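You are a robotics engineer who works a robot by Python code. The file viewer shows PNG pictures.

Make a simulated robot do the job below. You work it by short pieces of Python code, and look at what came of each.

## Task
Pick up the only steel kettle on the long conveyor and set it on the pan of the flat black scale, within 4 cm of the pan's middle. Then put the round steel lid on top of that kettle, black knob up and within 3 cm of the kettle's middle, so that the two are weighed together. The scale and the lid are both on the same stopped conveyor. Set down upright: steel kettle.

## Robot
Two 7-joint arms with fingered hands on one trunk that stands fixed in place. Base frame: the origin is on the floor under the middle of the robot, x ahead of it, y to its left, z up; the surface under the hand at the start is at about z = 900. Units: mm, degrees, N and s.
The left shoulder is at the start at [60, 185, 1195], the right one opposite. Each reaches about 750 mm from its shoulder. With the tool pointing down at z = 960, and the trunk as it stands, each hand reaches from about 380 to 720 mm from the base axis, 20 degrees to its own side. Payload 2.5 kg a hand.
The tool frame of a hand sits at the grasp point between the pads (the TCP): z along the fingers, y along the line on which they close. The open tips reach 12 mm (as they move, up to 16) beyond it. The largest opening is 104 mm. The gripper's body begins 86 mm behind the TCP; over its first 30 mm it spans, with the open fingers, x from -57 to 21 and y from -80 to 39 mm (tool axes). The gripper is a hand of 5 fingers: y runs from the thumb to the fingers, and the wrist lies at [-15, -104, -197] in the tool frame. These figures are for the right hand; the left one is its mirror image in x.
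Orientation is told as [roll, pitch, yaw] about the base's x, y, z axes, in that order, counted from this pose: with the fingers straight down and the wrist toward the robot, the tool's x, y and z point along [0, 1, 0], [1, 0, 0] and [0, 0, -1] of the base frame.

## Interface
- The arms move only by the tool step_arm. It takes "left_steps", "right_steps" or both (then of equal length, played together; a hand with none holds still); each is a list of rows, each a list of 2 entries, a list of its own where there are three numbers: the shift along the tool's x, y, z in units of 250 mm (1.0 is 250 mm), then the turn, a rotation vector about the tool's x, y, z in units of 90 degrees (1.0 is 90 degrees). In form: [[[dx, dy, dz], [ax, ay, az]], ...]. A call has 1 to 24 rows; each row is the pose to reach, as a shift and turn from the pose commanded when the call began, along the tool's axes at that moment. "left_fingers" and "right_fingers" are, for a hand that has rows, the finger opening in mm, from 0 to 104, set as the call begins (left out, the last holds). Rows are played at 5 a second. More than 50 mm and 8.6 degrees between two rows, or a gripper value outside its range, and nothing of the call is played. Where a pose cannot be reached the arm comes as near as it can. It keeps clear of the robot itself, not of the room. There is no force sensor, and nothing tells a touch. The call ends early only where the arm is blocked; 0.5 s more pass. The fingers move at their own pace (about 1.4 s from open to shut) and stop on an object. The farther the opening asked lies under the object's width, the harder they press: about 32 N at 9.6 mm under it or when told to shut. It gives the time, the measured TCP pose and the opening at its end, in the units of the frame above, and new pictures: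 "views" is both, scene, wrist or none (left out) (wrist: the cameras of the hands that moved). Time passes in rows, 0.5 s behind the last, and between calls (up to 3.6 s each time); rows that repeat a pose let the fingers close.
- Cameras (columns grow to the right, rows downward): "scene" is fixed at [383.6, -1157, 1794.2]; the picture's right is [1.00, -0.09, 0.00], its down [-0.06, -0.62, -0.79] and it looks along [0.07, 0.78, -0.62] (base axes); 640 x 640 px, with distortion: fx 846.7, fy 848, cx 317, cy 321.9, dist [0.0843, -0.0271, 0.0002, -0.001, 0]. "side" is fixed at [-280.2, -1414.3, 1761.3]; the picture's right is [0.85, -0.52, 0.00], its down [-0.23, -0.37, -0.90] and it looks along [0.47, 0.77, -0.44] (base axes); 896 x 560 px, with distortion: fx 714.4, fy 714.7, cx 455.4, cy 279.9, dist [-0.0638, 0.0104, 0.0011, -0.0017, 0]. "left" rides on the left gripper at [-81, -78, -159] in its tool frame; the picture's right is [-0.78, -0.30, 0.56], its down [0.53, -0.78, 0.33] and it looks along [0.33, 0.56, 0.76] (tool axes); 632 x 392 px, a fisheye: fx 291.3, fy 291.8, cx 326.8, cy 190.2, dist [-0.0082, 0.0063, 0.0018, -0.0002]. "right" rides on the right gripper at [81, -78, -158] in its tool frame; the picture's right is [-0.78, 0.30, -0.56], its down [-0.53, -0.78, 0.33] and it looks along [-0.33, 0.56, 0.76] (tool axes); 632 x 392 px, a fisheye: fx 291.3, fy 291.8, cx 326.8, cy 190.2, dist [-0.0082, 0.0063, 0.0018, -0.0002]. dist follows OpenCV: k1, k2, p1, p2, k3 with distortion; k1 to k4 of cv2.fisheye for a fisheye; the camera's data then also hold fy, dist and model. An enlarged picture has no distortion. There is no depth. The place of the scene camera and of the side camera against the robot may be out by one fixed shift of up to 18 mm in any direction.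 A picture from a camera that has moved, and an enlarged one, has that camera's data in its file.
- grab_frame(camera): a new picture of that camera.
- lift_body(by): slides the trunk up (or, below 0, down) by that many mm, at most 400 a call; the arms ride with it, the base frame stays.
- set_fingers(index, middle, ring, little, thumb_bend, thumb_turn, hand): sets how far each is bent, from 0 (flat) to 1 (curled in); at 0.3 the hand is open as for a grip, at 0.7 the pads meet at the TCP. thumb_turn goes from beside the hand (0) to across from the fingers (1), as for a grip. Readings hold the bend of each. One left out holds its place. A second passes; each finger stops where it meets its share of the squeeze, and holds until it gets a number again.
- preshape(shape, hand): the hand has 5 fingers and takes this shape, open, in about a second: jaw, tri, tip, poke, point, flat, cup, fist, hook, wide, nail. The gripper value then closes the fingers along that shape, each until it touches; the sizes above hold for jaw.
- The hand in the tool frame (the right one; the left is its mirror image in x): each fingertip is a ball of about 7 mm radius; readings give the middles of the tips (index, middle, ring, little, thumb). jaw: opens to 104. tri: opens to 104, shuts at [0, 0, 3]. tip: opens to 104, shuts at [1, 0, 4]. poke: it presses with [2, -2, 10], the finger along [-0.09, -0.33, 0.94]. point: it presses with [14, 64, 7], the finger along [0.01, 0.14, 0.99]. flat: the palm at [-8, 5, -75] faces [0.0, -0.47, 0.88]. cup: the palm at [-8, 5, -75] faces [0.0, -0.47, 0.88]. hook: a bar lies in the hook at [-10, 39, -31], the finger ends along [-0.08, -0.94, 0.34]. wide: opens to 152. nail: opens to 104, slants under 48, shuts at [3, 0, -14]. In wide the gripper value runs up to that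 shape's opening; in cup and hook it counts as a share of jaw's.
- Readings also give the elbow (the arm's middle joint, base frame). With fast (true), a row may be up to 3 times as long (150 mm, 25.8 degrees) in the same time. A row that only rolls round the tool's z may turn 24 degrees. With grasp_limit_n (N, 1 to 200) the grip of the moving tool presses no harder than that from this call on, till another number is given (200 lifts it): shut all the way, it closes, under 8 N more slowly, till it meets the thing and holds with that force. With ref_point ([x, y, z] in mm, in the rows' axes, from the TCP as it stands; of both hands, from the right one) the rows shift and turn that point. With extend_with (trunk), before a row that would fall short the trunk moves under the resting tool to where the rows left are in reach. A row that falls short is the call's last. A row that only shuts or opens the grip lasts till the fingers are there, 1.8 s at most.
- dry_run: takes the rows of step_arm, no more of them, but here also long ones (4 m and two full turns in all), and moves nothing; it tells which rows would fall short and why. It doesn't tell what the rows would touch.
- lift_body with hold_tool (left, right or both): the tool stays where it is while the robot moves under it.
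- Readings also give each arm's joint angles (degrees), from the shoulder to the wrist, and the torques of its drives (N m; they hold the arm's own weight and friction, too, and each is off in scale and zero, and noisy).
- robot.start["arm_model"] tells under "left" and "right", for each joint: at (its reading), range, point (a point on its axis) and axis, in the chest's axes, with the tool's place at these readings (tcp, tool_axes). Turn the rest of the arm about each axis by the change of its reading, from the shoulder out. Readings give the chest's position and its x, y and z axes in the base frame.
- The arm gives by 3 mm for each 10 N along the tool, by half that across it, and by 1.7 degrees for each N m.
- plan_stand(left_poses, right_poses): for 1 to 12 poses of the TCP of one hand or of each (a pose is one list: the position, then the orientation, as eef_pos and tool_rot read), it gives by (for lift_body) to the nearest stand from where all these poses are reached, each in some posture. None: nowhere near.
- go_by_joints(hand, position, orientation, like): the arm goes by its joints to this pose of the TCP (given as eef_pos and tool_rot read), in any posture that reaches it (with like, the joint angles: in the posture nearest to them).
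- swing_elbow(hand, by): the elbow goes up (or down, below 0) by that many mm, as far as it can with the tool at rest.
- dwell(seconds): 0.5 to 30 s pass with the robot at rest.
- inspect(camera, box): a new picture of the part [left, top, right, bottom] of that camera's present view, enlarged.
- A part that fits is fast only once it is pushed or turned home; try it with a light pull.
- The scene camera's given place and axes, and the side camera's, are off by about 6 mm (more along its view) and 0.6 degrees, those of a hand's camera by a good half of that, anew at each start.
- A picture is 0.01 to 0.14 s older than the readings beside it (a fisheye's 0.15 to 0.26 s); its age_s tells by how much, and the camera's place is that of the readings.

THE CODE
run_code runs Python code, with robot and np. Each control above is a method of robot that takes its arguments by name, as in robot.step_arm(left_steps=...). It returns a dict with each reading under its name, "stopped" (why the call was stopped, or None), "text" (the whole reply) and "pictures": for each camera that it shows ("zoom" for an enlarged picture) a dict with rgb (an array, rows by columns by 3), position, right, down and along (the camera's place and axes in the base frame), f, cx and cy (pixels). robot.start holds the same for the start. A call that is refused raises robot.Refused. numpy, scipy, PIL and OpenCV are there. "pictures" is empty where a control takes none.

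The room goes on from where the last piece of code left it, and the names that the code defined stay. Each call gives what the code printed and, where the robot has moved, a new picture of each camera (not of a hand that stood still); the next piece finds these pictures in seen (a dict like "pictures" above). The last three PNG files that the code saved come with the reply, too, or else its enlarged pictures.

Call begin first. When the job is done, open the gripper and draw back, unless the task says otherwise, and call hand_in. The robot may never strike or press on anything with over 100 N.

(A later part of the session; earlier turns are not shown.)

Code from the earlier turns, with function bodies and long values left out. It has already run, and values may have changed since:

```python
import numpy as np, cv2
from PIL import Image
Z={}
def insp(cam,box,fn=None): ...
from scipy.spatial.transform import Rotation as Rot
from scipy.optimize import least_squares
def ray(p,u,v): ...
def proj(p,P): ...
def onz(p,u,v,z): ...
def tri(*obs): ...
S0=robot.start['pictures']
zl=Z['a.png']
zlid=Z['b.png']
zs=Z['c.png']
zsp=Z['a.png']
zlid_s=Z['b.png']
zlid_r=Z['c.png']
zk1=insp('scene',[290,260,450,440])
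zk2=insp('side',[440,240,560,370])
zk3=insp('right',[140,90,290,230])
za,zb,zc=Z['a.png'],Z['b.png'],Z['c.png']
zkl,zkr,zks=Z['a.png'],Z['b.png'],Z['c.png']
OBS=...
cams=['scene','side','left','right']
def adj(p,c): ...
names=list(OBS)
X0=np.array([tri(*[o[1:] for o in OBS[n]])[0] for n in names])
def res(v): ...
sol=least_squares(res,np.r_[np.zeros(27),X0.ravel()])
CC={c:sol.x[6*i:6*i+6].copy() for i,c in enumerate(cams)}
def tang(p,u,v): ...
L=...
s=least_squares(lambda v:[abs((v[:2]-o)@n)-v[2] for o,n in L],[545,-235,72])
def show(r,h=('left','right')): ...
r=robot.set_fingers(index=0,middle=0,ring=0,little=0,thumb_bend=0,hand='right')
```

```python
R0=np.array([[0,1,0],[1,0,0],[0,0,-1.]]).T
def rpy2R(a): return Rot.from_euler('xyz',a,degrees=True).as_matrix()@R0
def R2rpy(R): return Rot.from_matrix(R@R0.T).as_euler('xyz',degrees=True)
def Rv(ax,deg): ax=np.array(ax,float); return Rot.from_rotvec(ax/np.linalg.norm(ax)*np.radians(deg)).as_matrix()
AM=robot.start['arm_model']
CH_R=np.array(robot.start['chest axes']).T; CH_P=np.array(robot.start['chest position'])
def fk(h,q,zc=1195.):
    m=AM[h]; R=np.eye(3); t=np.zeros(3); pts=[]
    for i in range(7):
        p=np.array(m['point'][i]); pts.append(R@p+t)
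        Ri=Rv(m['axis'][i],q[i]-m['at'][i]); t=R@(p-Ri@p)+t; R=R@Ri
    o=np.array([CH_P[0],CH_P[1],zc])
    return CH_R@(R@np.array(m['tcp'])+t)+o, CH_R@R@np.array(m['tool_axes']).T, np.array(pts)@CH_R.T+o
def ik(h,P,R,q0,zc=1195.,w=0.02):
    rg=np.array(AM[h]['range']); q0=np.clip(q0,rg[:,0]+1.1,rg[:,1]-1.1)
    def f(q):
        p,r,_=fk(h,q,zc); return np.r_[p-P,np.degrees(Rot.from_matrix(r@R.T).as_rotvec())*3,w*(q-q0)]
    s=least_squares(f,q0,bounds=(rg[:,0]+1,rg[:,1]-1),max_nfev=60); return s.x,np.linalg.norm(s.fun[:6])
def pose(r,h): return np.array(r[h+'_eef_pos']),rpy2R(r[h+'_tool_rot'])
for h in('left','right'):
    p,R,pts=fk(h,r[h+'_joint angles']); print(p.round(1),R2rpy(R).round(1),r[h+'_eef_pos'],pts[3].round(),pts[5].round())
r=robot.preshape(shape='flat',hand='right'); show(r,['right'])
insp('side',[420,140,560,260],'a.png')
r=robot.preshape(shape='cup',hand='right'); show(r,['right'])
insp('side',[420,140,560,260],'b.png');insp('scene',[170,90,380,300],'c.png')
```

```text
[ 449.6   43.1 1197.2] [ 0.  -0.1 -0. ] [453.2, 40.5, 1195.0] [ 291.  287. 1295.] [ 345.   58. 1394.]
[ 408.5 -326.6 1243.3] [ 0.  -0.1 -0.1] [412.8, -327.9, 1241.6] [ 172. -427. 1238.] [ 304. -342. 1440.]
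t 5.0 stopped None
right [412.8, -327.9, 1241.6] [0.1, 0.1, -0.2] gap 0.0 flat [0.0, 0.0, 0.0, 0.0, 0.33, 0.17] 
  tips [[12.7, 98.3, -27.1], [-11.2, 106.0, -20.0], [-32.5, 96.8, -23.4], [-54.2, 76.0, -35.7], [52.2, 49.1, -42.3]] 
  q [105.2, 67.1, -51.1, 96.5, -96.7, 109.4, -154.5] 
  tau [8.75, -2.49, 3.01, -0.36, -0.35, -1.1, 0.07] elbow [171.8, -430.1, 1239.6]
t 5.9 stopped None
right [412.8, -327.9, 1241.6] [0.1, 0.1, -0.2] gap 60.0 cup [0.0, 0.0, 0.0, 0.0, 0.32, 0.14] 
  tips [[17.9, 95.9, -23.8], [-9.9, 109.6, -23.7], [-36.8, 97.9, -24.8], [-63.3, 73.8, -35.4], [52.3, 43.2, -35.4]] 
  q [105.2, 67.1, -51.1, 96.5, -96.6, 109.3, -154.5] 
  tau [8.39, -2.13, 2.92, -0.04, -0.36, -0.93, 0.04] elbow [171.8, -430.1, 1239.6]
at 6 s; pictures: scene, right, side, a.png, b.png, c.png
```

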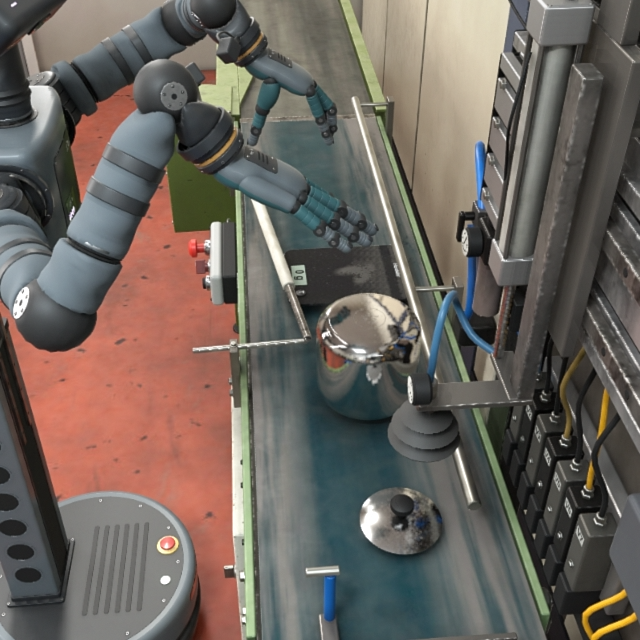

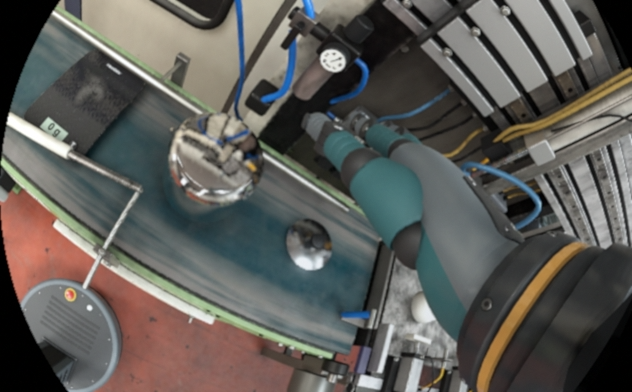

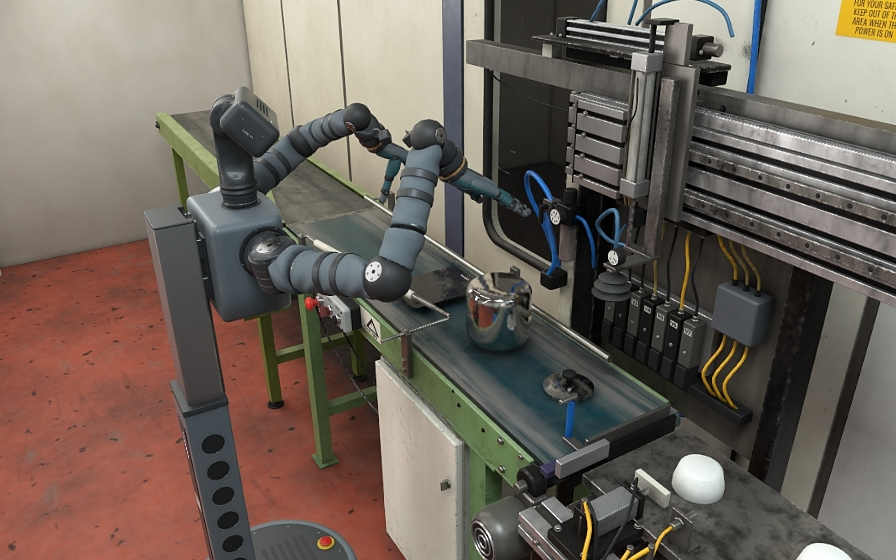

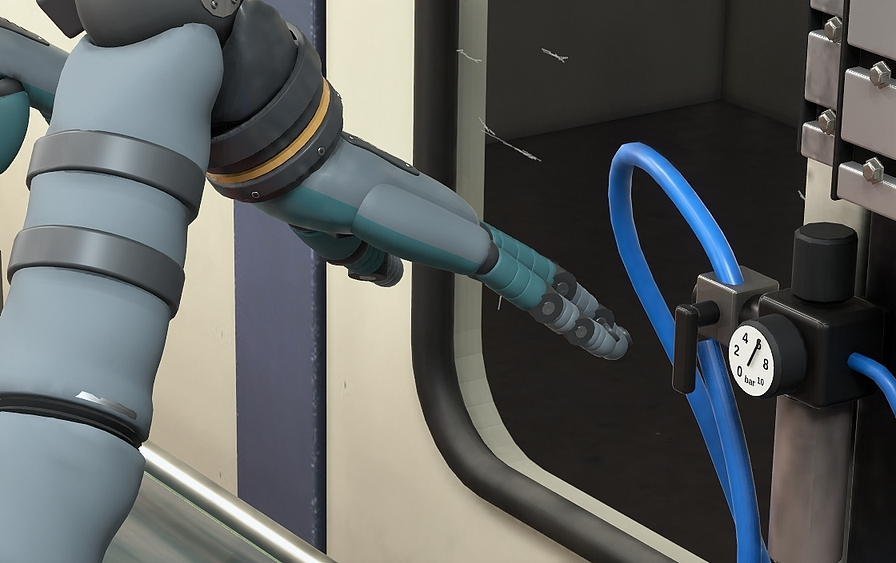

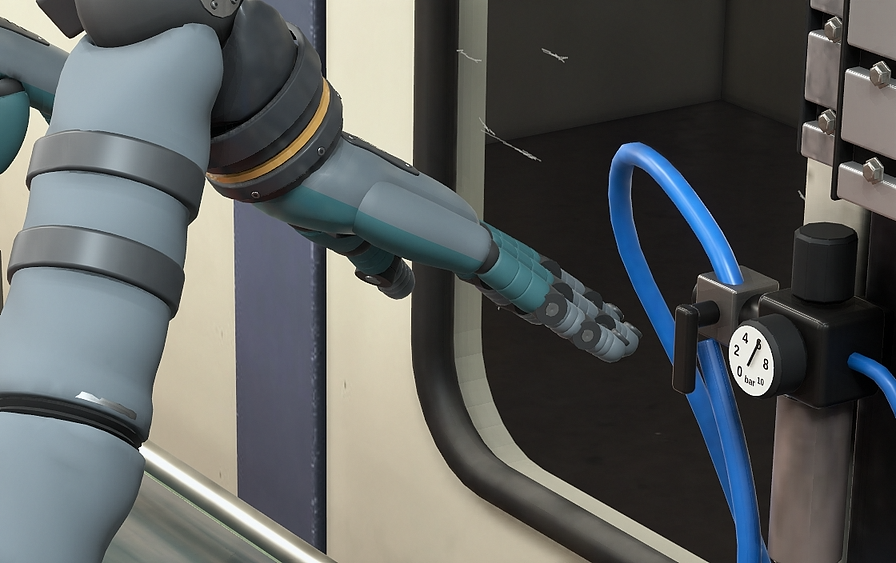

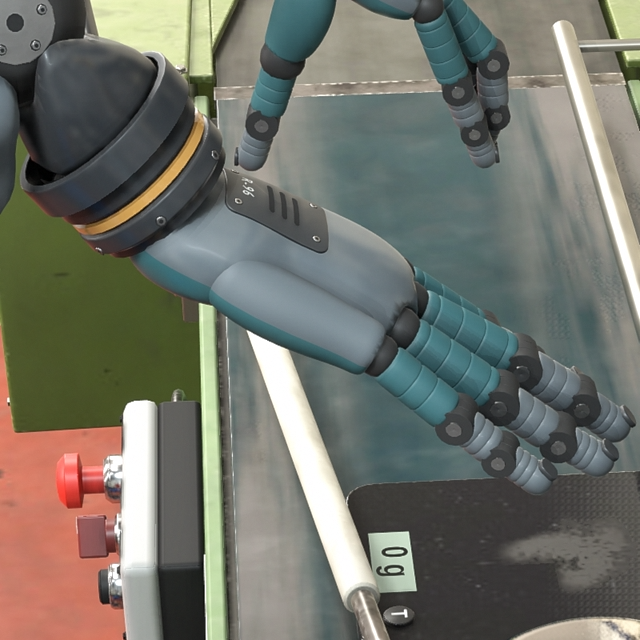

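```python
SW={}
r=robot.preshape(shape='jaw',hand='right'); show(r,['right']); zj=insp('scene',[170,90,380,300],'a.png'); rj=r
for b,tb,tt in [(0.15,0.0,0.0),(0.2,0.3,0.0),(0.3,0.0,0.5),(0.4,0.3,0.5),(0.5,0.3,0.8),(0.7,0.0,0.8),(0.85,0.0,0.3),(1.0,0.1,0.2)]:
    r=robot.set_fingers(index=b,middle=b,ring=b,little=b,thumb_bend=tb,thumb_turn=tt,hand='right')
    print(b,tb,tt,r['right_bend'],r['right_fingertips'])
    SW[b]=(r,insp('scene',[170,90,380,300]))
Image.fromarray(SW[0.2][1]['rgb']).save('b.png'); Image.fromarray(SW[0.5][1]['rgb']).save('c.png')
r=robot.preshape(shape='jaw',hand='right'); show(r,['right'])
```

```text
t 6.8 stopped None
right [412.8, -328.0, 1241.6] [0.1, 0.1, -0.2] gap 96.1 jaw [0.3, 0.28, 0.26, 0.25, 0.32, 0.94] 
  tips [[6.9, 60.6, 2.1], [-10.6, 62.6, 4.0], [-27.9, 64.5, -0.9], [-46.9, 61.0, -21.2], [5.2, -53.8, 2.5]] 
  q [105.2, 67.1, -51.1, 96.4, -96.6, 109.3, -154.6] 
  tau [9.07, -3.02, 2.74, -0.51, -0.43, -0.8, -0.06] elbow [171.8, -430.1, 1239.6]
0.15 0.0 0.0 [0.15, 0.15, 0.15, 0.16, 0.01, 0.63] [[8.4, 79.7, -8.0], [-10.7, 85.2, -2.3], [-29.7, 79.8, -10.2], [-47.7, 66.2, -26.0], [55.3, -77.0, -19.5]]
0.2 0.3 0.0 [0.2, 0.2, 0.2, 0.19, 0.32, 0.18] [[8.1, 73.3, -4.2], [-10.9, 75.7, 0.5], [-29.3, 73.2, -5.4], [-46.3, 64.5, -24.0], [103.2, -37.6, -60.5]]
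0.3 0.0 0.5 [0.33, 0.3, 0.3, 0.32, 0.0, 0.52] [[6.1, 54.0, 3.5], [-10.7, 59.2, 4.3], [-26.9, 59.7, 0.0], [-42.3, 56.9, -18.6], [71.6, -74.2, -31.1]]
0.4 0.3 0.5 [0.32, 0.4, 0.4, 0.43, 0.33, 0.5] [[6.1, 56.2, 3.6], [-10.8, 47.1, 4.5], [-27.4, 46.6, -0.1], [-42.5, 44.0, -13.2], [70.9, -55.9, -20.4]]
0.5 0.3 0.8 [0.38, 0.5, 0.5, 0.41, 0.34, 0.79] [[6.6, 47.5, 4.4], [-11.6, 33.1, 3.9], [-26.6, 33.2, -0.3], [-45.2, 46.3, -13.4], [30.9, -61.5, -2.5]]
0.7 0.0 0.8 [0.68, 0.7, 0.69, 0.68, 0.0, 0.82] [[6.1, 8.3, 4.5], [-10.7, 7.2, 3.8], [-27.4, 8.1, 0.9], [-43.1, 10.4, -12.0], [31.7, -79.7, -12.1]]
0.85 0.0 0.3 [0.78, 0.82, 0.81, 0.81, 0.03, 0.46] [[4.7, -10.1, -11.4], [-8.6, -12.9, -18.5], [-23.8, -15.1, -20.4], [-35.4, -10.7, -27.7], [77.3, -71.1, -35.0]]
1.0 0.1 0.2 [0.89, 0.95, 0.93, 0.93, 0.0, 0.22] [[3.6, -17.3, -34.6], [-8.8, -15.2, -48.7], [-23.0, -21.2, -48.4], [-33.5, -17.5, -53.7], [98.8, -55.2, -61.9]]
t 17.9 stopped None
right [413.2, -329.4, 1242.5] [0.1, 0.1, -0.2] gap 101.0 jaw [0.32, 0.32, 0.31, 0.32, 0.33, 0.93] 
  tips [[6.1, 57.1, 2.9], [-11.4, 56.7, 3.6], [-27.9, 57.7, -0.3], [-43.0, 55.5, -18.1], [5.4, -60.5, 2.4]] 
  q [105.3, 67.0, -51.1, 96.3, -96.7, 109.3, -154.6] 
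  tau [9.11, -2.78, 2.54, -0.21, -0.33, -0.88, 0.09] elbow [171.5, -428.0, 1239.3]
at 18 s; pictures: scene, right, side, a.png, b.png, c.png
```

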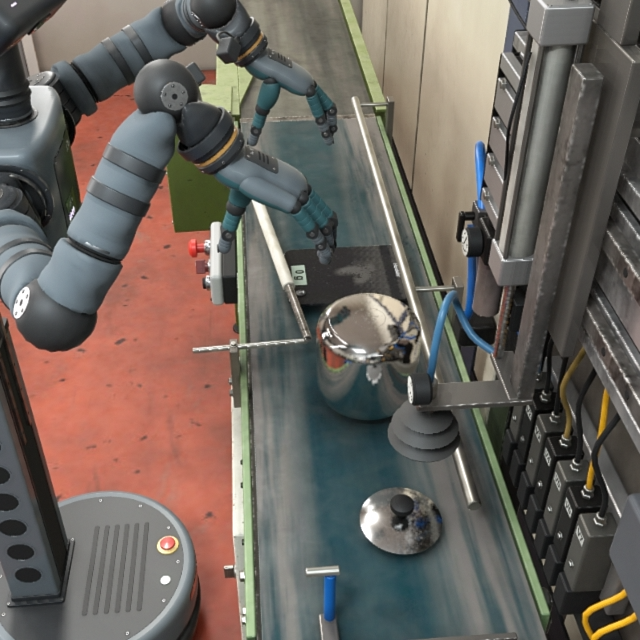

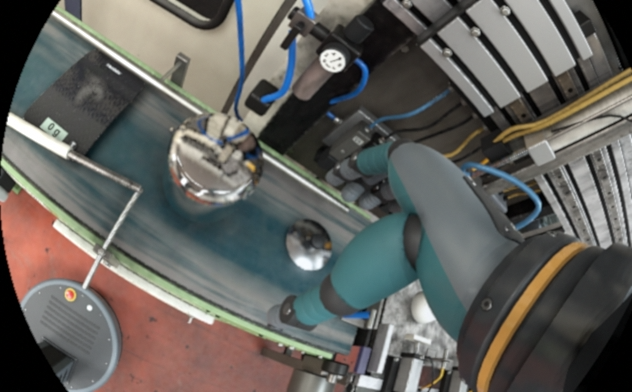

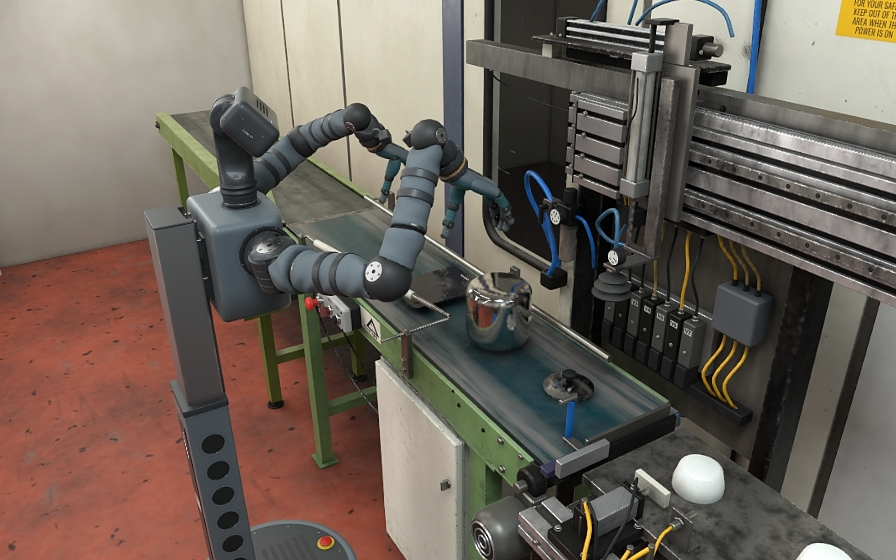

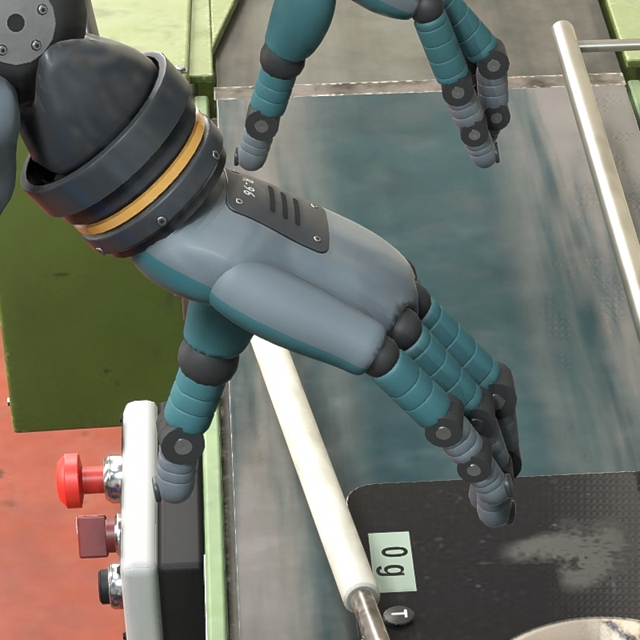

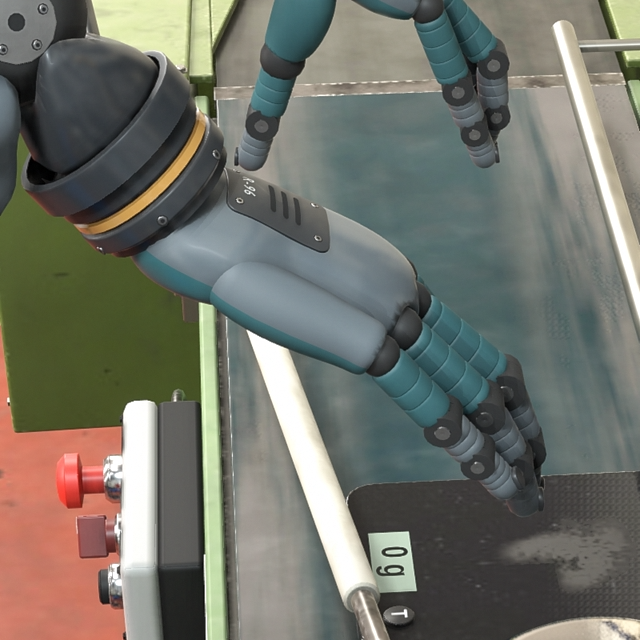

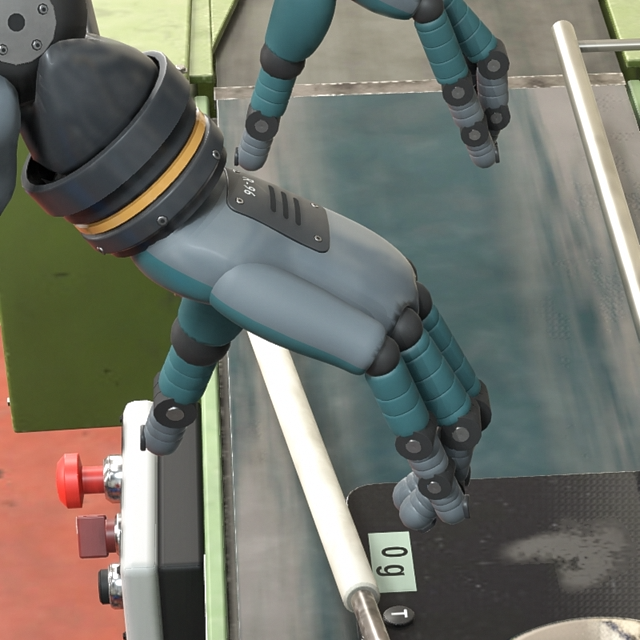

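```python
from PIL import ImageDraw
def overlay(p,pts,fn,col=(255,255,0),rad=2,img=None):
    im=Image.fromarray(p['rgb']) if img is None else img; d=ImageDraw.Draw(im)
    for u,v in proj(p,pts):
        if np.isfinite(u) and abs(u)<5000 and abs(v)<5000: d.ellipse([u-rad,v-rad,u+rad,v+rad],fill=col)
    if fn: im.save(fn)
    return im
def ontoolx(p,u,v,P,R,x):
    o,d=ray(p,u,v); o=R.T@(o-P); d=R.T@d; return (o+d*(x-o[0])/d[0]).round(0)
r2,p2=SW[0.2]; P,R=pose(r2,'right'); p2a=adj(p2,CC['scene'])
print(proj(p2a,P+np.array(r2['right_fingertips'])@R.T).round())
for n,u,v,x in [('ringMCP',405,325,-28),('ringPIP',487,418,-36),('litMCP',383,360,-44),('litPIP',444,432,-53),('litDIP',474,466,-53),('flange',165,195,-15),('palm low',215,300,-45),('palm low2',300,348,-50)]:
    print(n,ontoolx(p2a,u,v,P,R,x))
pj=adj(zj,CC['scene'])
print(proj(pj,P+np.array(rj['right_fingertips'])@R.T).round())
for n,u,v,x in [('thIP',180,442,-4),('thMCP',205,360,5),('ringPIP',480,420,-36)]:
    print(n,ontoolx(pj,u,v,P,R,x))
# spout root on the cylinder
KC=np.array([542.9,-233.4]); KR=74.
def oncyl(p,u,v,c=KC,Rr=KR):
    o,d=ray(p,u,v); a=d[:2]@d[:2]; b=2*(o[:2]-c)@d[:2]; cc=(o[:2]-c)@(o[:2]-c)-Rr**2
    t=(-b-np.sqrt(max(b*b-4*a*cc,0)))/(2*a); X=o+t*d
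    return X.round(1),round(np.degrees(np.arctan2(X[1]-c[1],X[0]-c[0])))
pl=adj(zsp,CC['left'])
for q in [(349,156),(355,225),(362,285)]: print(oncyl(pl,*q))
```

```text
[[515. 451.]
 [527. 488.]
 [526. 503.]
 [508. 488.]
 [216. 212.]]
ringMCP [-28.  28. -83.]
ringPIP [-36.  57. -48.]
litMCP [-44.  20. -78.]
litPIP [-53.  40. -53.]
litDIP [-53.  51. -38.]
flange [ -15.  -53. -130.]
palm low [ -45.  -38. -105.]
palm low2 [-50. -10. -88.]
[[483. 467.]
 [492. 497.]
 [502. 511.]
 [499. 495.]
 [186. 483.]]
thIP [ -4. -55. -22.]
thMCP [  5. -44. -52.]
ringPIP [-36.  55. -47.]
(array([ 573.9, -166.2,  996.5]), 65)
(array([ 570.5, -164.8,  976.2]), 68)
(array([ 566.7, -163.3,  958. ]), 71)
at 18 s; pictures: none, as the robot has not moved
```

```python
from scipy.spatial.transform import Slerp
last=r
CMD={h:pose(r,h) for h in('left','right')}
def sync(r=None,hs=('left','right')):
    r=r or last
    for h in hs: CMD[h]=pose(r,h)
def ang(Ra,Rb): return np.degrees(Rot.from_matrix(Ra.T@Rb).magnitude())
def interp(A,B,n):
    s=Slerp([0,1],Rot.from_matrix([A[1],B[1]]))
    return [(A[0]+(B[0]-A[0])*t,s(t).as_matrix()) for t in np.arange(1,n+1)/n]
def rows(base,poses):
    P0,Rb=base
    return [[(Rb.T@(P-P0)/250).tolist(),(np.degrees(Rot.from_matrix(Rb.T@R).as_rotvec())/90).tolist()] for P,R in poses]
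def err(r,h):
    P,R=pose(r,h); return (P-CMD[h][0]).round(1),np.degrees(Rot.from_matrix(R@CMD[h][1].T).as_rotvec()).round(1)
def play(paths,dry=False,**kw):
    global last
    n=len(next(iter(paths.values())))
    if dry:
        k=max(1,int(np.ceil(n/24)))
        return robot.dry_run(**{h+'_steps':rows(CMD[h],p[::-1][::k][::-1]) for h,p in paths.items()})['text']
    for i in range(0,n,24):
        r=robot.step_arm(**{h+'_steps':rows(CMD[h],p[i:i+24]) for h,p in paths.items()},**kw); last=r
        for h,p in paths.items(): CMD[h]=p[i:i+24][-1]
        bad=r['stopped'] or any(np.linalg.norm(err(r,h)[0])>25 for h in paths)
        if bad:
            print('STOP',r['text']); raise RuntimeError('stopped')
    return r
def go(dry=False,mm=30,deg=6,hold=0,kw={},**T):
    n=max(1,*[int(np.ceil(max(np.linalg.norm(np.array(P)-CMD[h][0])/mm,ang(CMD[h][1],R)/deg))) for h,(P,R) in T.items()])
    paths={h:interp(CMD[h],(np.array(P,float),R),n) for h,(P,R) in T.items()}
    paths={h:p+[p[-1]]*hold for h,p in paths.items()}
    return play(paths,dry=dry,**kw)
def st(r=None,hs=('left','right'),tips=False):
    r=r or last
    print('t',r['time_s'],'stopped',r['stopped'],'chest',r['chest position'])
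    for h in hs:
        print(h,r[h+'_eef_pos'],r[h+'_tool_rot'],'err',*err(r,h),'gap',r[h+'_finger_gap'],'elbow',r[h+'_elbow'],'\n   q',r[h+'_joint angles'],'tau',r[h+'_joint torques'])
        if tips: print('   bend',r[h+'_bend'],'tips',r[h+'_fingertips'])
TL=(np.array([500,-20,1130.]),rpy2R([0,-10,-25])); TR=(np.array([440,-300,1150.]),rpy2R([0,-15,20]))
print(go(dry=True,left=TL,right=TR))
for h,T in(('left',TL),('right',TR)):
    q,e=ik(h,*T,np.array(r[h+'_joint angles'])); print(q.round(),e)
for h in('left','right'):
    q=np.array(AM[h]['at']); 
    for a in (2,5,10,15,20,30): 
        q[3]=a; pts=fk(h,q)[2]; print(a,round(np.linalg.norm(pts[5]-pts[1])),end='; ')
```

```text
every row is in reach
left fingertips at the last pose, as now bent (base frame): [[549.0, -48.0, 1139.0], [557.0, -33.0, 1138.0], [565.0, -18.0, 1142.0], [565.0, -2.0, 1160.0], [447.0, 6.0, 1119.0]]
right fingertips at the last pose, as now bent (base frame): [[489.0, -275.0, 1161.0], [496.0, -291.0, 1160.0], [502.0, -307.0, 1165.0], [501.0, -323.0, 1182.0], [384.0, -314.0, 1132.0]]
[  99.   26.  -78.  101. -115.   74. -127.] 0.006304920325642963
[  61.   86.  -32.  113.  -88.   65. -171.] 2.546367066869315
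2 526; 5 526; 10 527; 15 526; 20 524; 30 518; 2 526; 5 526; 10 527; 15 526; 20 524; 30 517;
at 18 s; pictures: scene, side
```

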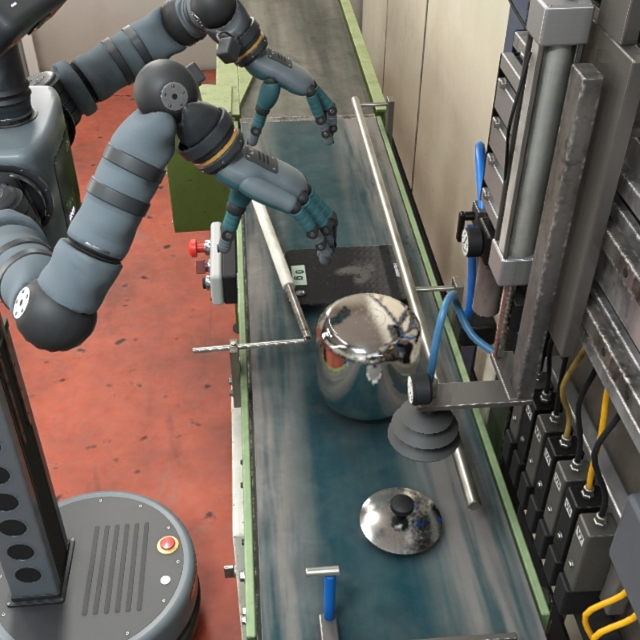

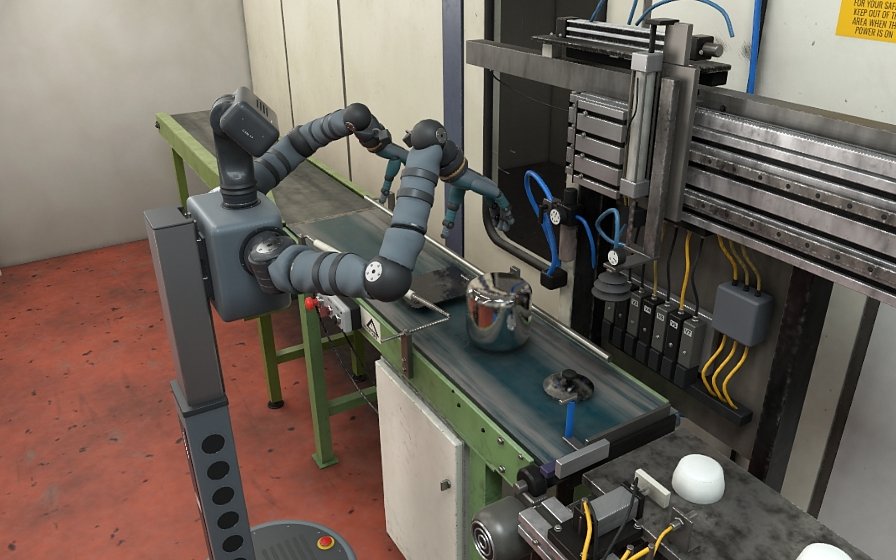

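```python
K0=np.array([542.9,-233.4,976.])
def handpose(h,phi,cz,cy,zt,pitch=0,roll=0,K=K0):
    c,s=np.cos(np.radians(phi)),np.sin(np.radians(phi))
    z=-np.array([c,s,0]); y=np.array([-s,c,0])*(1 if h=='right' else -1); x=np.cross(y,z)
    R=np.array([x,y,z]).T; sg=1 if h=='right' else -1
    P=np.array([K[0],K[1],zt])-cz*z-cy*y
    R=R@Rv([0,1,0],-sg*pitch)@Rv([0,0,1],sg*roll)
    return P,R
def carry(G,Ka,Ra,Kb,Rb):
    D=Rb@Ra.T; return Kb+D@(G[0]-Ka),D@G[1]
GL=handpose('left',115,69,0,1025); GR=handpose('right',-120,24,2,1000)
rng=np.random.default_rng(0)
def allik(h,T,zc=1195.,n=25):
    rg=np.array(AM[h]['range']); out=[]
    for i in range(n):
        q,e=ik(h,*T,rng.uniform(rg[:,0],rg[:,1]),zc,w=1e-4)
        if e<1: out.append(q)
    return out
def wrist(h,T): return T[0]+T[1]@np.array([-15 if h=='right' else 15,-104,-197])
Kend=np.array([485,-280,974.]); Rend=Rv([0,0,1],15)@Rv([1,0,0],-5)@Rv([0,1,0],90)
for h,G in(('left',GL),('right',GR)):
    for nm,T in(('start',G),('end',carry(G,K0,np.eye(3),Kend,Rend))):
        print(h,nm,T[0].round(),R2rpy(T[1]).round(),'wrist',wrist(h,T).round())
        for q in sorted(allik(h,T,n=14),key=lambda q:q[2]): print('   ',q.round(),fk(h,q)[2][3].round())
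```

```text
left start [ 514. -171. 1025.] [-90.   0.  25.] wrist [ 336.  -36. 1010.]
    [  61.   10.  -96.   90.  -35.  -57. -168.] [ 296.  211. 1064.]
    [  59.   10.  -93.   90.  -36.  -56. -171.] [ 291.  212. 1054.]
    [ 57.  10. -91.  90. 143.  55.   8.] [ 287.  212. 1049.]
    [ 21.  -5. -46.  90. -38. -27. 137.] [168. 147. 949.]
    [ 17.  -9. -40.  90. 146.  24. -54.] [152. 130. 946.]
left end [ 516. -205.  998.] [ -0.  70. 105.] wrist [ 462.  -64. 1163.]
    [  99.   -5. -114.   60.  -57.   42.  -21.] [ 326.  142. 1229.]
    [  91.   -3. -100.   60.  105.  -50.  164.] [ 329.  152. 1197.]
    [ 82.  -3. -84.  60. -92.  60. -15.] [ 327.  153. 1159.]
    [  77.   -4.  -75.   60. -101.   65.  -15.] [ 323.  149. 1139.]
    [ 70.  -6. -62.  60.  66. -73. 162.] [ 314.  138. 1111.]
right start [ 529. -253. 1000.] [ 90.   0. -30.] wrist [ 341. -372.  985.]
    [  91.   65. -142.   91.   93.   51.   88.] [ 186. -424. 1182.]
    [  65.   72. -106.   91.  -99.  -39.  -92.] [ 152. -435. 1147.]
    [  62.   72. -102.   91. -100.  -38.  -91.] [ 150. -435. 1144.]
    [ 54.  72. -91.  91.  77.  35.  90.] [ 142. -435. 1134.]
    [   6.   58.  -23.   91. -163.  -16.  -51.] [  96. -410. 1049.]
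    [  2.  50. -11.  91. 158. -16. -18.] [  87. -390. 1020.]
    [  2.  49.  -9.  91. -26.  17. 165.] [  87. -387. 1017.]
    [   1.   38.    3.   91.  -60.   25. -171.] [  85. -352.  984.]
    [  16.    2.   40.   91. -105.   65. -164.] [ 149. -208.  940.]
    [ 17.   1.  41.  91.  73. -66.  16.] [ 152. -204.  941.]
right end [ 513. -292.  989.] [  0.  55. -75.] wrist [ 525. -394. 1188.]
    [  97.   42. -113.   38.  124.  -90.   68.] [ 274. -350. 1213.]
    [  95.   42. -106.   38.  -61.   91. -111.] [ 273. -352. 1207.]
    [  87.   43.  -84.   38.  -77.   97. -109.] [ 272. -353. 1186.]
    [ 87.  43. -84.  38. 102. -97.  71.] [ 272. -353. 1186.]
    [ 85.  42. -79.  38.  99. -98.  72.] [ 273. -352. 1182.]
    [  77.   39.  -51.   38. -103.  106. -109.] [ 276. -344. 1156.]
    [  75.   38.  -45.   38. -108.  107. -109.] [ 277. -341. 1151.]
    [  71.   34.  -26.   38.   54. -113.   68.] [ 283. -327. 1137.]
at 18 s; pictures: none, as the robot has not moved
```

```python
TL=(np.array([500,-10,1130.]),rpy2R([0,-10,-20])); TR=(np.array([430,-330,1130.]),rpy2R([0,-10,-15]))
print(go(dry=True,left=TL,right=TR))
r=go(left=TL,right=TR,hold=2); st()
V1={c:robot.grab_frame(camera=c)['pictures'][c] for c in('left','right')}
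```

```text
every row is in reach
left fingertips at the last pose, as now bent (base frame): [[551.0, -34.0, 1139.0], [558.0, -18.0, 1138.0], [564.0, -2.0, 1142.0], [563.0, 14.0, 1160.0], [445.0, 11.0, 1119.0]]
right fingertips at the last pose, as now bent (base frame): [[485.0, -338.0, 1136.0], [482.0, -355.0, 1136.0], [478.0, -371.0, 1140.0], [469.0, -384.0, 1158.0], [375.0, -309.0, 1117.0]]
t 20.3 stopped None chest [4.7, -1.2, 1195.0]
left [500.1, -9.0, 1131.9] [0.1, -10.2, -20.0] err [0.1 1.  1.9] [ 0.  -0.2  0. ] gap 103.7 elbow [307.2, 293.9, 1241.7] 
   q [100.3, 27.7, -78.0, 104.1, -116.9, 78.0, -121.7] tau [10.35, 0.53, 5.6, -0.46, -0.79, -0.38, 0.08]
right [429.0, -328.8, 1127.5] [-0.2, -10.0, -14.6] err [-1.   1.2 -2.5] [-0.2  0.1  0.4] gap 97.7 elbow [105.1, -452.2, 1203.5] 
   q [84.7, 84.2, -57.3, 124.4, -112.9, 84.5, -128.3] tau [6.96, 0.35, 3.66, -0.66, -0.7, -0.74, 0.03]
at 21 s; pictures: scene, right, left, side
```

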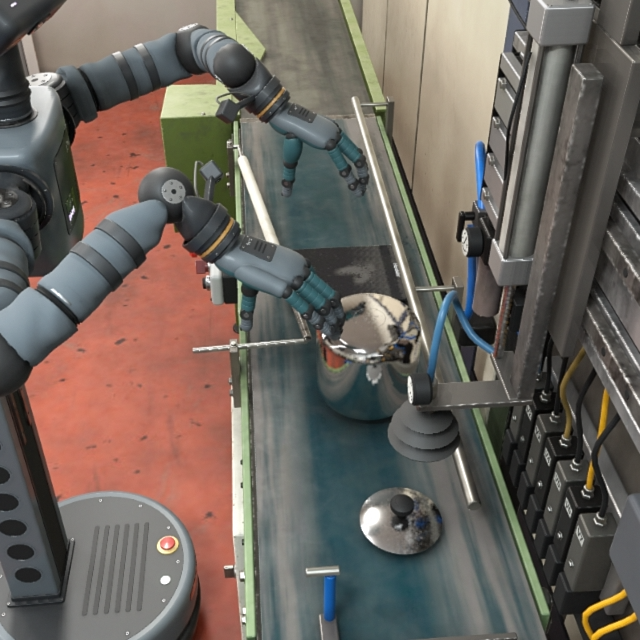

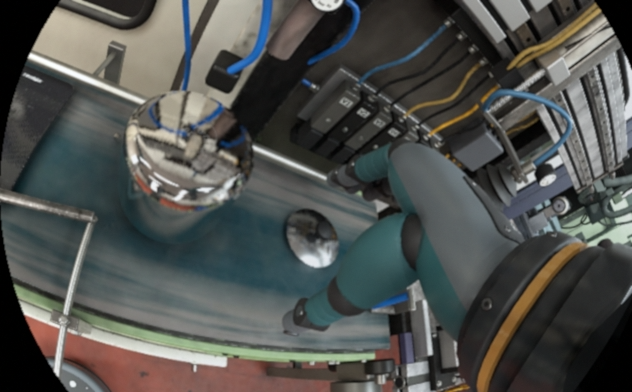

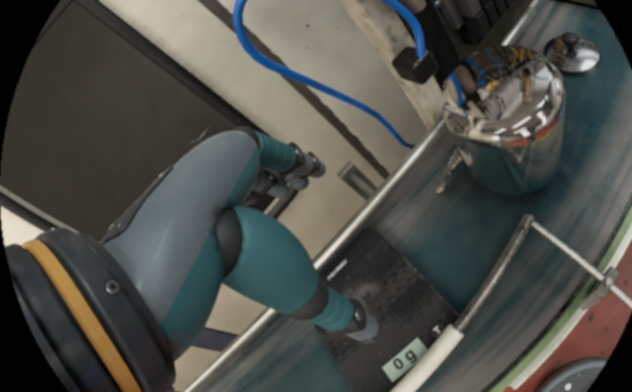

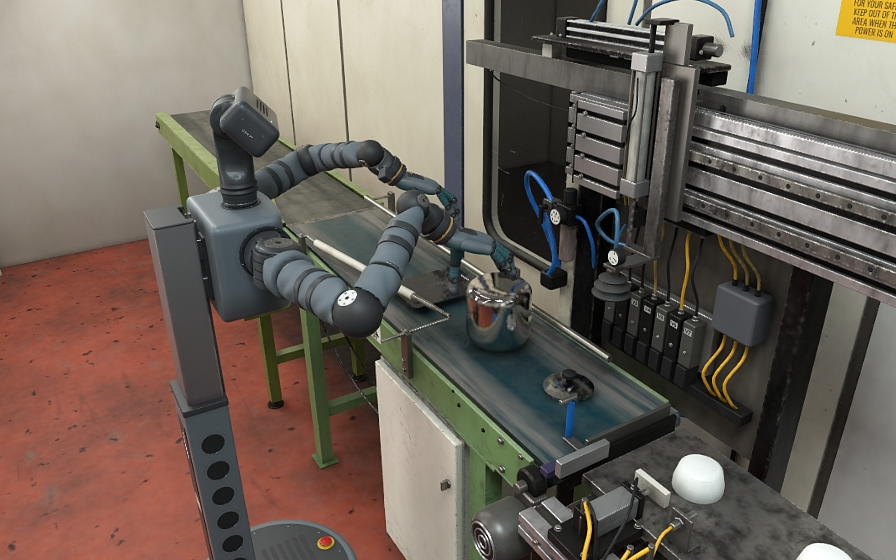

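```python
l1=insp('left',[425,140,555,270],'a.png'); l2=insp('left',[360,290,480,392],'b.png'); r1=insp('right',[20,180,190,350],'c.png')
```

```text
at 24 s; pictures: a.png, b.png, c.png
```

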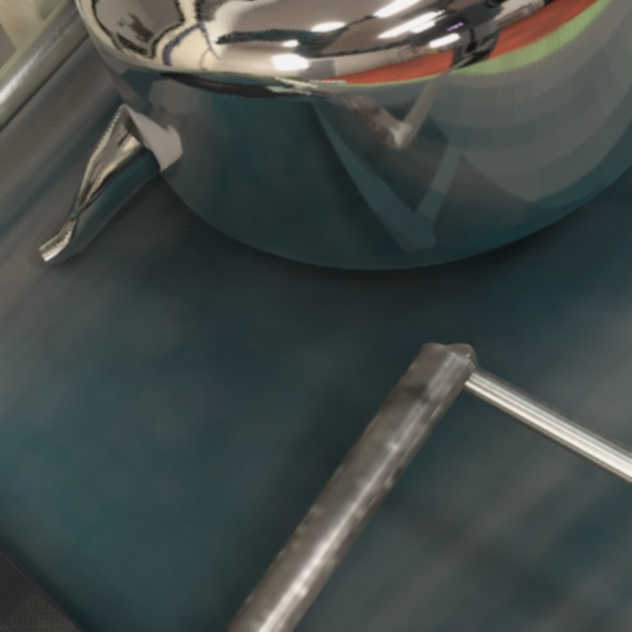

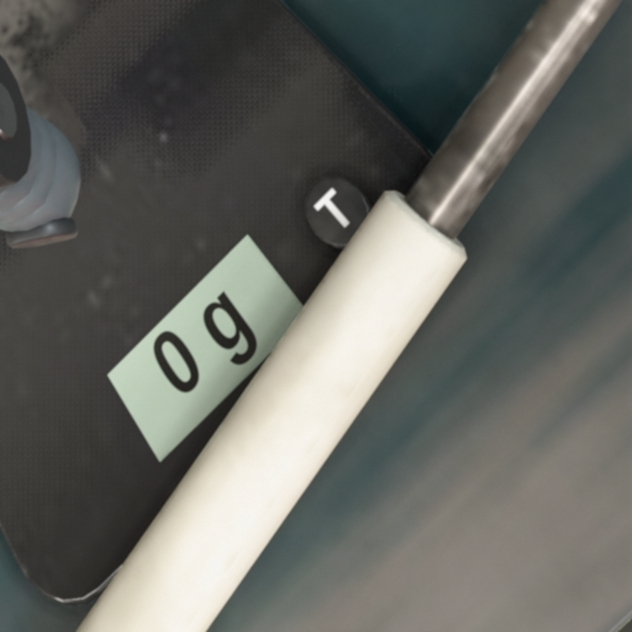

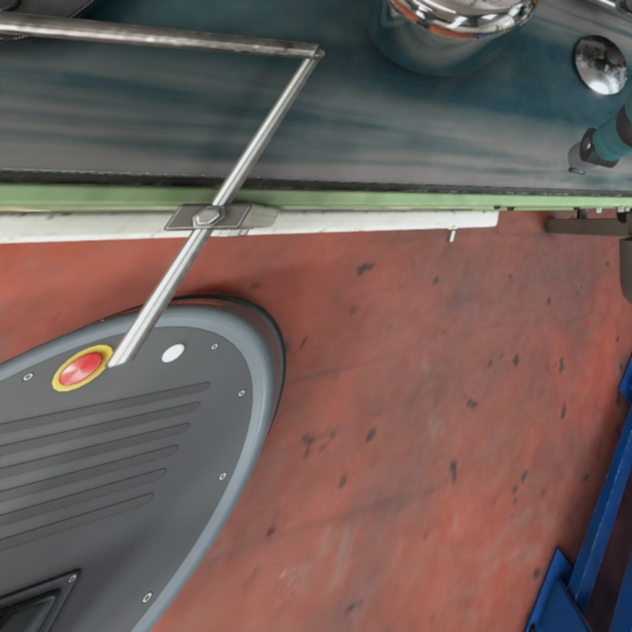

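```python
r2_=insp('right',[110,80,270,245],'a.png'); r3=insp('right',[275,200,350,275],'b.png'); l3=insp('left',[435,50,560,175],'c.png')
```

```text
at 26 s; pictures: a.png, b.png, c.png
```

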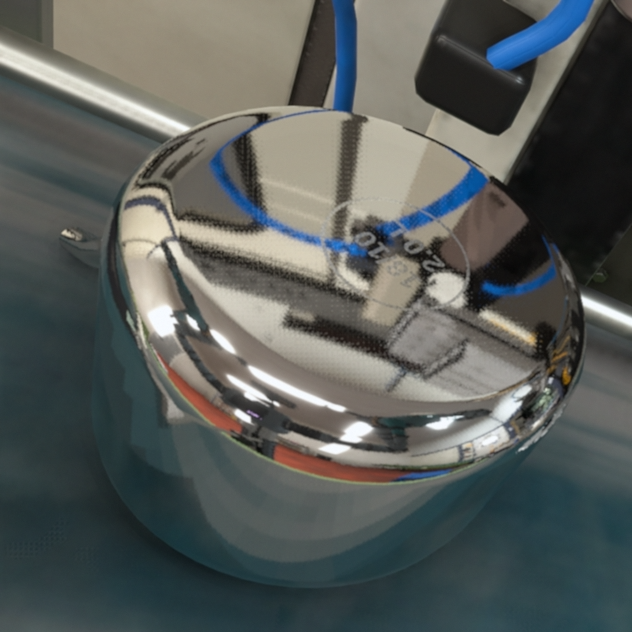

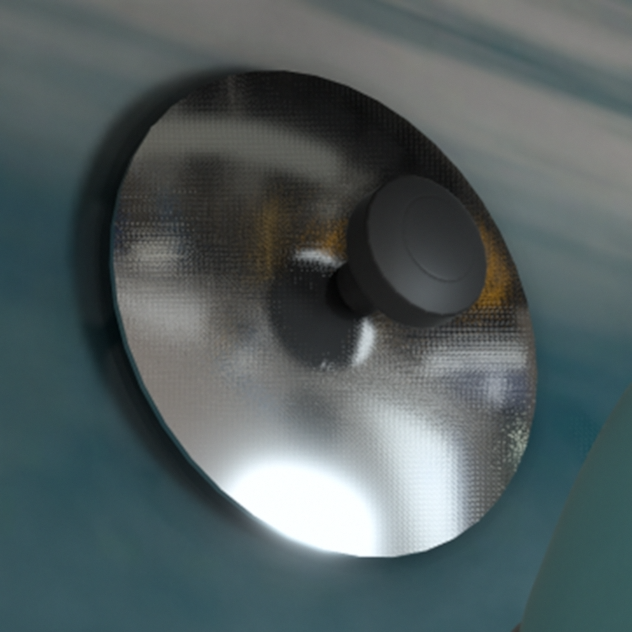

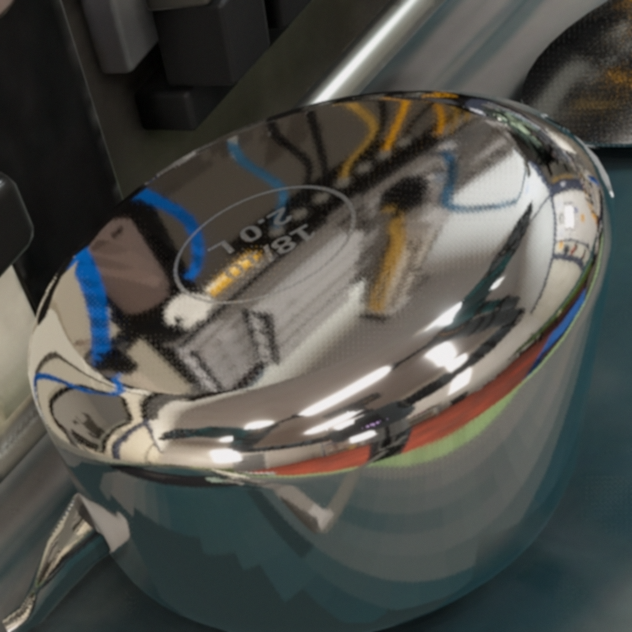

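```python
OBS['knob']+=[('right',r3,440,238)]
OBS['stamp']+=[('right',r2_,399,254),('left',l3,265,243)]
OBS['T']+=[('left',l2,335,210)]
OBS['spout']+=[('left',l1,42,254),('right',r2_,68,236)]
OBS['rodc']+=[('left',l1,455,360),('right',r1,316,53)]
OBS['estop']+=[('right',r1,82,368)]
OBS['post']+=[('right',r1,207,216)]
OBS['disp1']=[('left',zs,247,445),('left',l2,107,375),('scene',za,226,274),('scene',zk1,82,19)]
OBS['disp2']=[('left',zs,357,391),('left',l2,248,235),('scene',za,234,334),('scene',zk1,95,88)]
OBS['rodend']=[('right',r1,117,363),('scene',S0['scene'],193,350),('left',S0['left'],602,310)]
def adjc(p,c,extra=None):
    B=np.array([p['right'],p['down'],p['along']]).T
    v=np.r_[B@c[:3],B@c[3:6]]
    return adj(p,v if extra is None else v+extra)
def bundle():
    global CF,XP
    names=list(OBS); X0=np.array([tri(*[o[1:] for o in OBS[n]])[0] for n in names])
    key=lambda c,p:(c,tuple(np.round(p['position']/4)))
    views=sorted({key(c,p) for n in names for c,p,u,v in OBS[n] if c in('left','right')}); nv=len(views)
    def res(v):
        C={c:v[6*i:6*i+6] for i,c in enumerate(cams)}; sh=v[24:27]; E=v[27:27+6*nv].reshape(-1,6); X=v[27+6*nv:].reshape(-1,3); r=[]
        for c in cams:
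            s=(4,.4) if c in('scene','side') else (2,.25)
            r+=list(C[c][:3]/s[0])+list(C[c][3:]/s[1])
        r+=list(sh/9)+list((E/[1.2,1.2,1.2,.15,.15,.15]).ravel())
        for n,x in zip(names,X):
            for c,p,u,w in OBS[n]:
                ex=np.r_[sh,0,0,0] if c in('scene','side') else E[views.index(key(c,p))]
                e=proj(adjc(p,C[c],ex),x)[0]-[u,w]; r+=list(e/(1.0 if 'model' in p else 2.5))
        return np.array(r)
    sol=least_squares(res,np.r_[np.zeros(27+6*nv),X0.ravel()],loss='soft_l1',f_scale=2)
    CF={c:(sol.x[6*i:6*i+6],np.r_[sol.x[24:27],0,0,0] if c in('scene','side') else np.zeros(6)) for i,c in enumerate(cams)}
    XP=dict(zip(names,sol.x[27+6*nv:].reshape(-1,3)))
    print(sol.cost,sol.x[:24].reshape(4,6).round(2),sol.x[24:27].round(1),sol.x[27:27+6*nv].reshape(-1,6).round(1),sep='\n')
    for n in names: print(n,XP[n].round(1))
bundle()
def cal(c,p): return adjc(p,*CF[c])
L=[tang(cal('scene',zk1),130,300),tang(cal('scene',zk1),502,290),tang(cal('side',zks),256,280),tang(cal('side',zks),629,220),tang(cal('right',zkr),107,305),tang(cal('right',zkr),515,460),tang(cal('left',zsp),348,100),tang(cal('right',r2_),97,310),tang(cal('right',r2_),520,463),tang(cal('left',l3),70,470),tang(cal('left',l3),600,330)]
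s=least_squares(lambda v:[abs((v[:2]-o)@n)-v[2] for o,n in L],[545,-235,72]); print(s.x,s.fun.round(1))
p=cal('right',r1)
print('belt edge',[onz(p,*q,900).round() for q in[(50,170),(300,180),(550,186)]],'green',[onz(p,*q,900).round() for q in[(50,184),(50,208),(400,192),(400,208)]])
p=cal('scene',S0['scene'])
print('far rail',[onz(p,*q,970).round() for q in[(356,100),(405,270),(474,505)]],'white',[onz(p,*q,957).round() for q in[(258,207),(287,287)]])
```

```text
23.84454220504243
[[ 0.66  0.46 -2.53 -0.43 -0.12 -0.28]
 [-1.51  0.81  2.65 -0.07 -0.24  0.21]
 [ 0.94  0.27  7.94 -0.26 -0.1  -0.21]
 [ 1.46  0.21 -5.49 -0.05 -0.1   0.41]]
[ 0.9  0.9 -3.6]
[[ 0.5  0.1 -0.6 -0.   0.   0.1]
 [ 0.3  0.  -0.6  0.  -0.   0. ]
 [-1.   0.1  0.6  0.1  0.1 -0. ]
 [ 0.2 -0.2  0.7  0.  -0.1 -0.1]]
knob [ 557.2 -472.5  945.7]
stamp [ 543.6 -231.9 1050.5]
T [464.6  11.2 920.5]
spout [ 608.3 -120.   908.7]
rodc [ 462.4 -150.5  951.6]
logo [637.8  66.  918.9]
vac [ 521.5 -601.4 1259.8]
bar [ 651.1 -283.2 1204.3]
pfc [ 642.4 -595.3 1229.7]
post [ 348.5 -149.1  948.6]
estop [163.5  40.1 224.4]
disp1 [475.8  95.9 918.6]
disp2 [476.   35.8 918.4]
rodend [ 286.6 -149.4  940.3]
[ 544.31183877 -232.09352231   74.42766864] [ 0.   0.6  0.7  0.1 -0.8  0.1 -0.   0.9 -0.7 -0.9 -0. ]
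belt edge [array([373., -60., 900.]), array([ 373., -176.,  900.]), array([ 376., -402.,  900.])] green [array([366., -65., 900.]), array([353., -72., 900.]), array([ 366., -249.,  900.]), array([ 353., -253.,  900.])]
far rail [array([641., 671., 970.]), array([639.,  -7., 970.]), array([ 638., -506.,  970.])] white [array([400., 240., 957.]), array([439., -20., 957.])]
at 26 s; pictures: none, as the robot has not moved
```

```python
r=robot.dwell(seconds=0.5); last=r; st(tips=True)
def circ(im,p,X,rad,col):
    d=ImageDraw.Draw(im); v=X-p['position']; v/=np.linalg.norm(v); a=np.cross(v,[0,0,1.]); a/=np.linalg.norm(a); b=np.cross(v,a)
    t=np.linspace(0,2*np.pi,40); d.line([tuple(q) for q in proj(p,X+rad*(np.outer(np.cos(t),a)+np.outer(np.sin(t),b)))],fill=col)
for h,box,fn in(('left',[230,130,430,360],'a.png'),('right',[220,130,430,360],'b.png')):
    z=insp(h,box); im=Image.fromarray(z['rgb']); P,R=pose(r,h)
    for t in r[h+'_fingertips']:
        X=P+R@np.array(t); circ(im,z,X,7,(255,0,0)); circ(im,cal(h,z),X,7,(255,255,0))
    im.save(fn)
z=insp('scene',[220,110,400,350]); im=Image.fromarray(z['rgb'])
for h in('left','right'):
    P,R=pose(r,h)
    for t in r[h+'_fingertips']:
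        X=P+R@np.array(t); circ(im,z,X,7,(255,0,0)); circ(im,cal('scene',z),X,7,(255,255,0))
im.save('c.png')
```

```text
t 28.4 stopped None chest [4.7, -1.2, 1195.0]
left [499.8, -9.0, 1131.4] [0.1, -10.2, -20.0] err [-0.2  1.   1.4] [ 0.  -0.2  0. ] gap 103.7 elbow [302.7, 290.9, 1243.8] 
   q [100.2, 27.7, -78.1, 104.2, -117.0, 78.0, -121.6] tau [10.44, 0.03, 5.74, -0.79, -0.7, -0.44, 0.02]
   bend [0.3, 0.3, 0.3, 0.3, 0.3, 0.97] tips [[-6.5, 57.6, 2.8], [11.0, 58.8, 4.1], [27.8, 59.2, -0.1], [42.5, 56.7, -18.8], [0.1, -59.8, 1.3]]
right [429.0, -328.9, 1127.5] [-0.2, -10.0, -14.6] err [-1.   1.1 -2.5] [-0.2  0.1  0.4] gap 97.7 elbow [105.1, -452.2, 1203.5] 
   q [84.7, 84.2, -57.3, 124.4, -112.9, 84.5, -128.3] tau [6.78, 0.91, 3.35, -0.34, -0.71, -0.71, 0.01]
   bend [0.31, 0.3, 0.3, 0.3, 0.34, 0.97] tips [[6.2, 56.3, 3.1], [-11.1, 58.4, 3.8], [-26.0, 59.9, 0.2], [-43.0, 56.8, -18.8], [-0.6, -60.2, 1.1]]
at 30 s; pictures: scene, side, a.png, b.png, c.png
```

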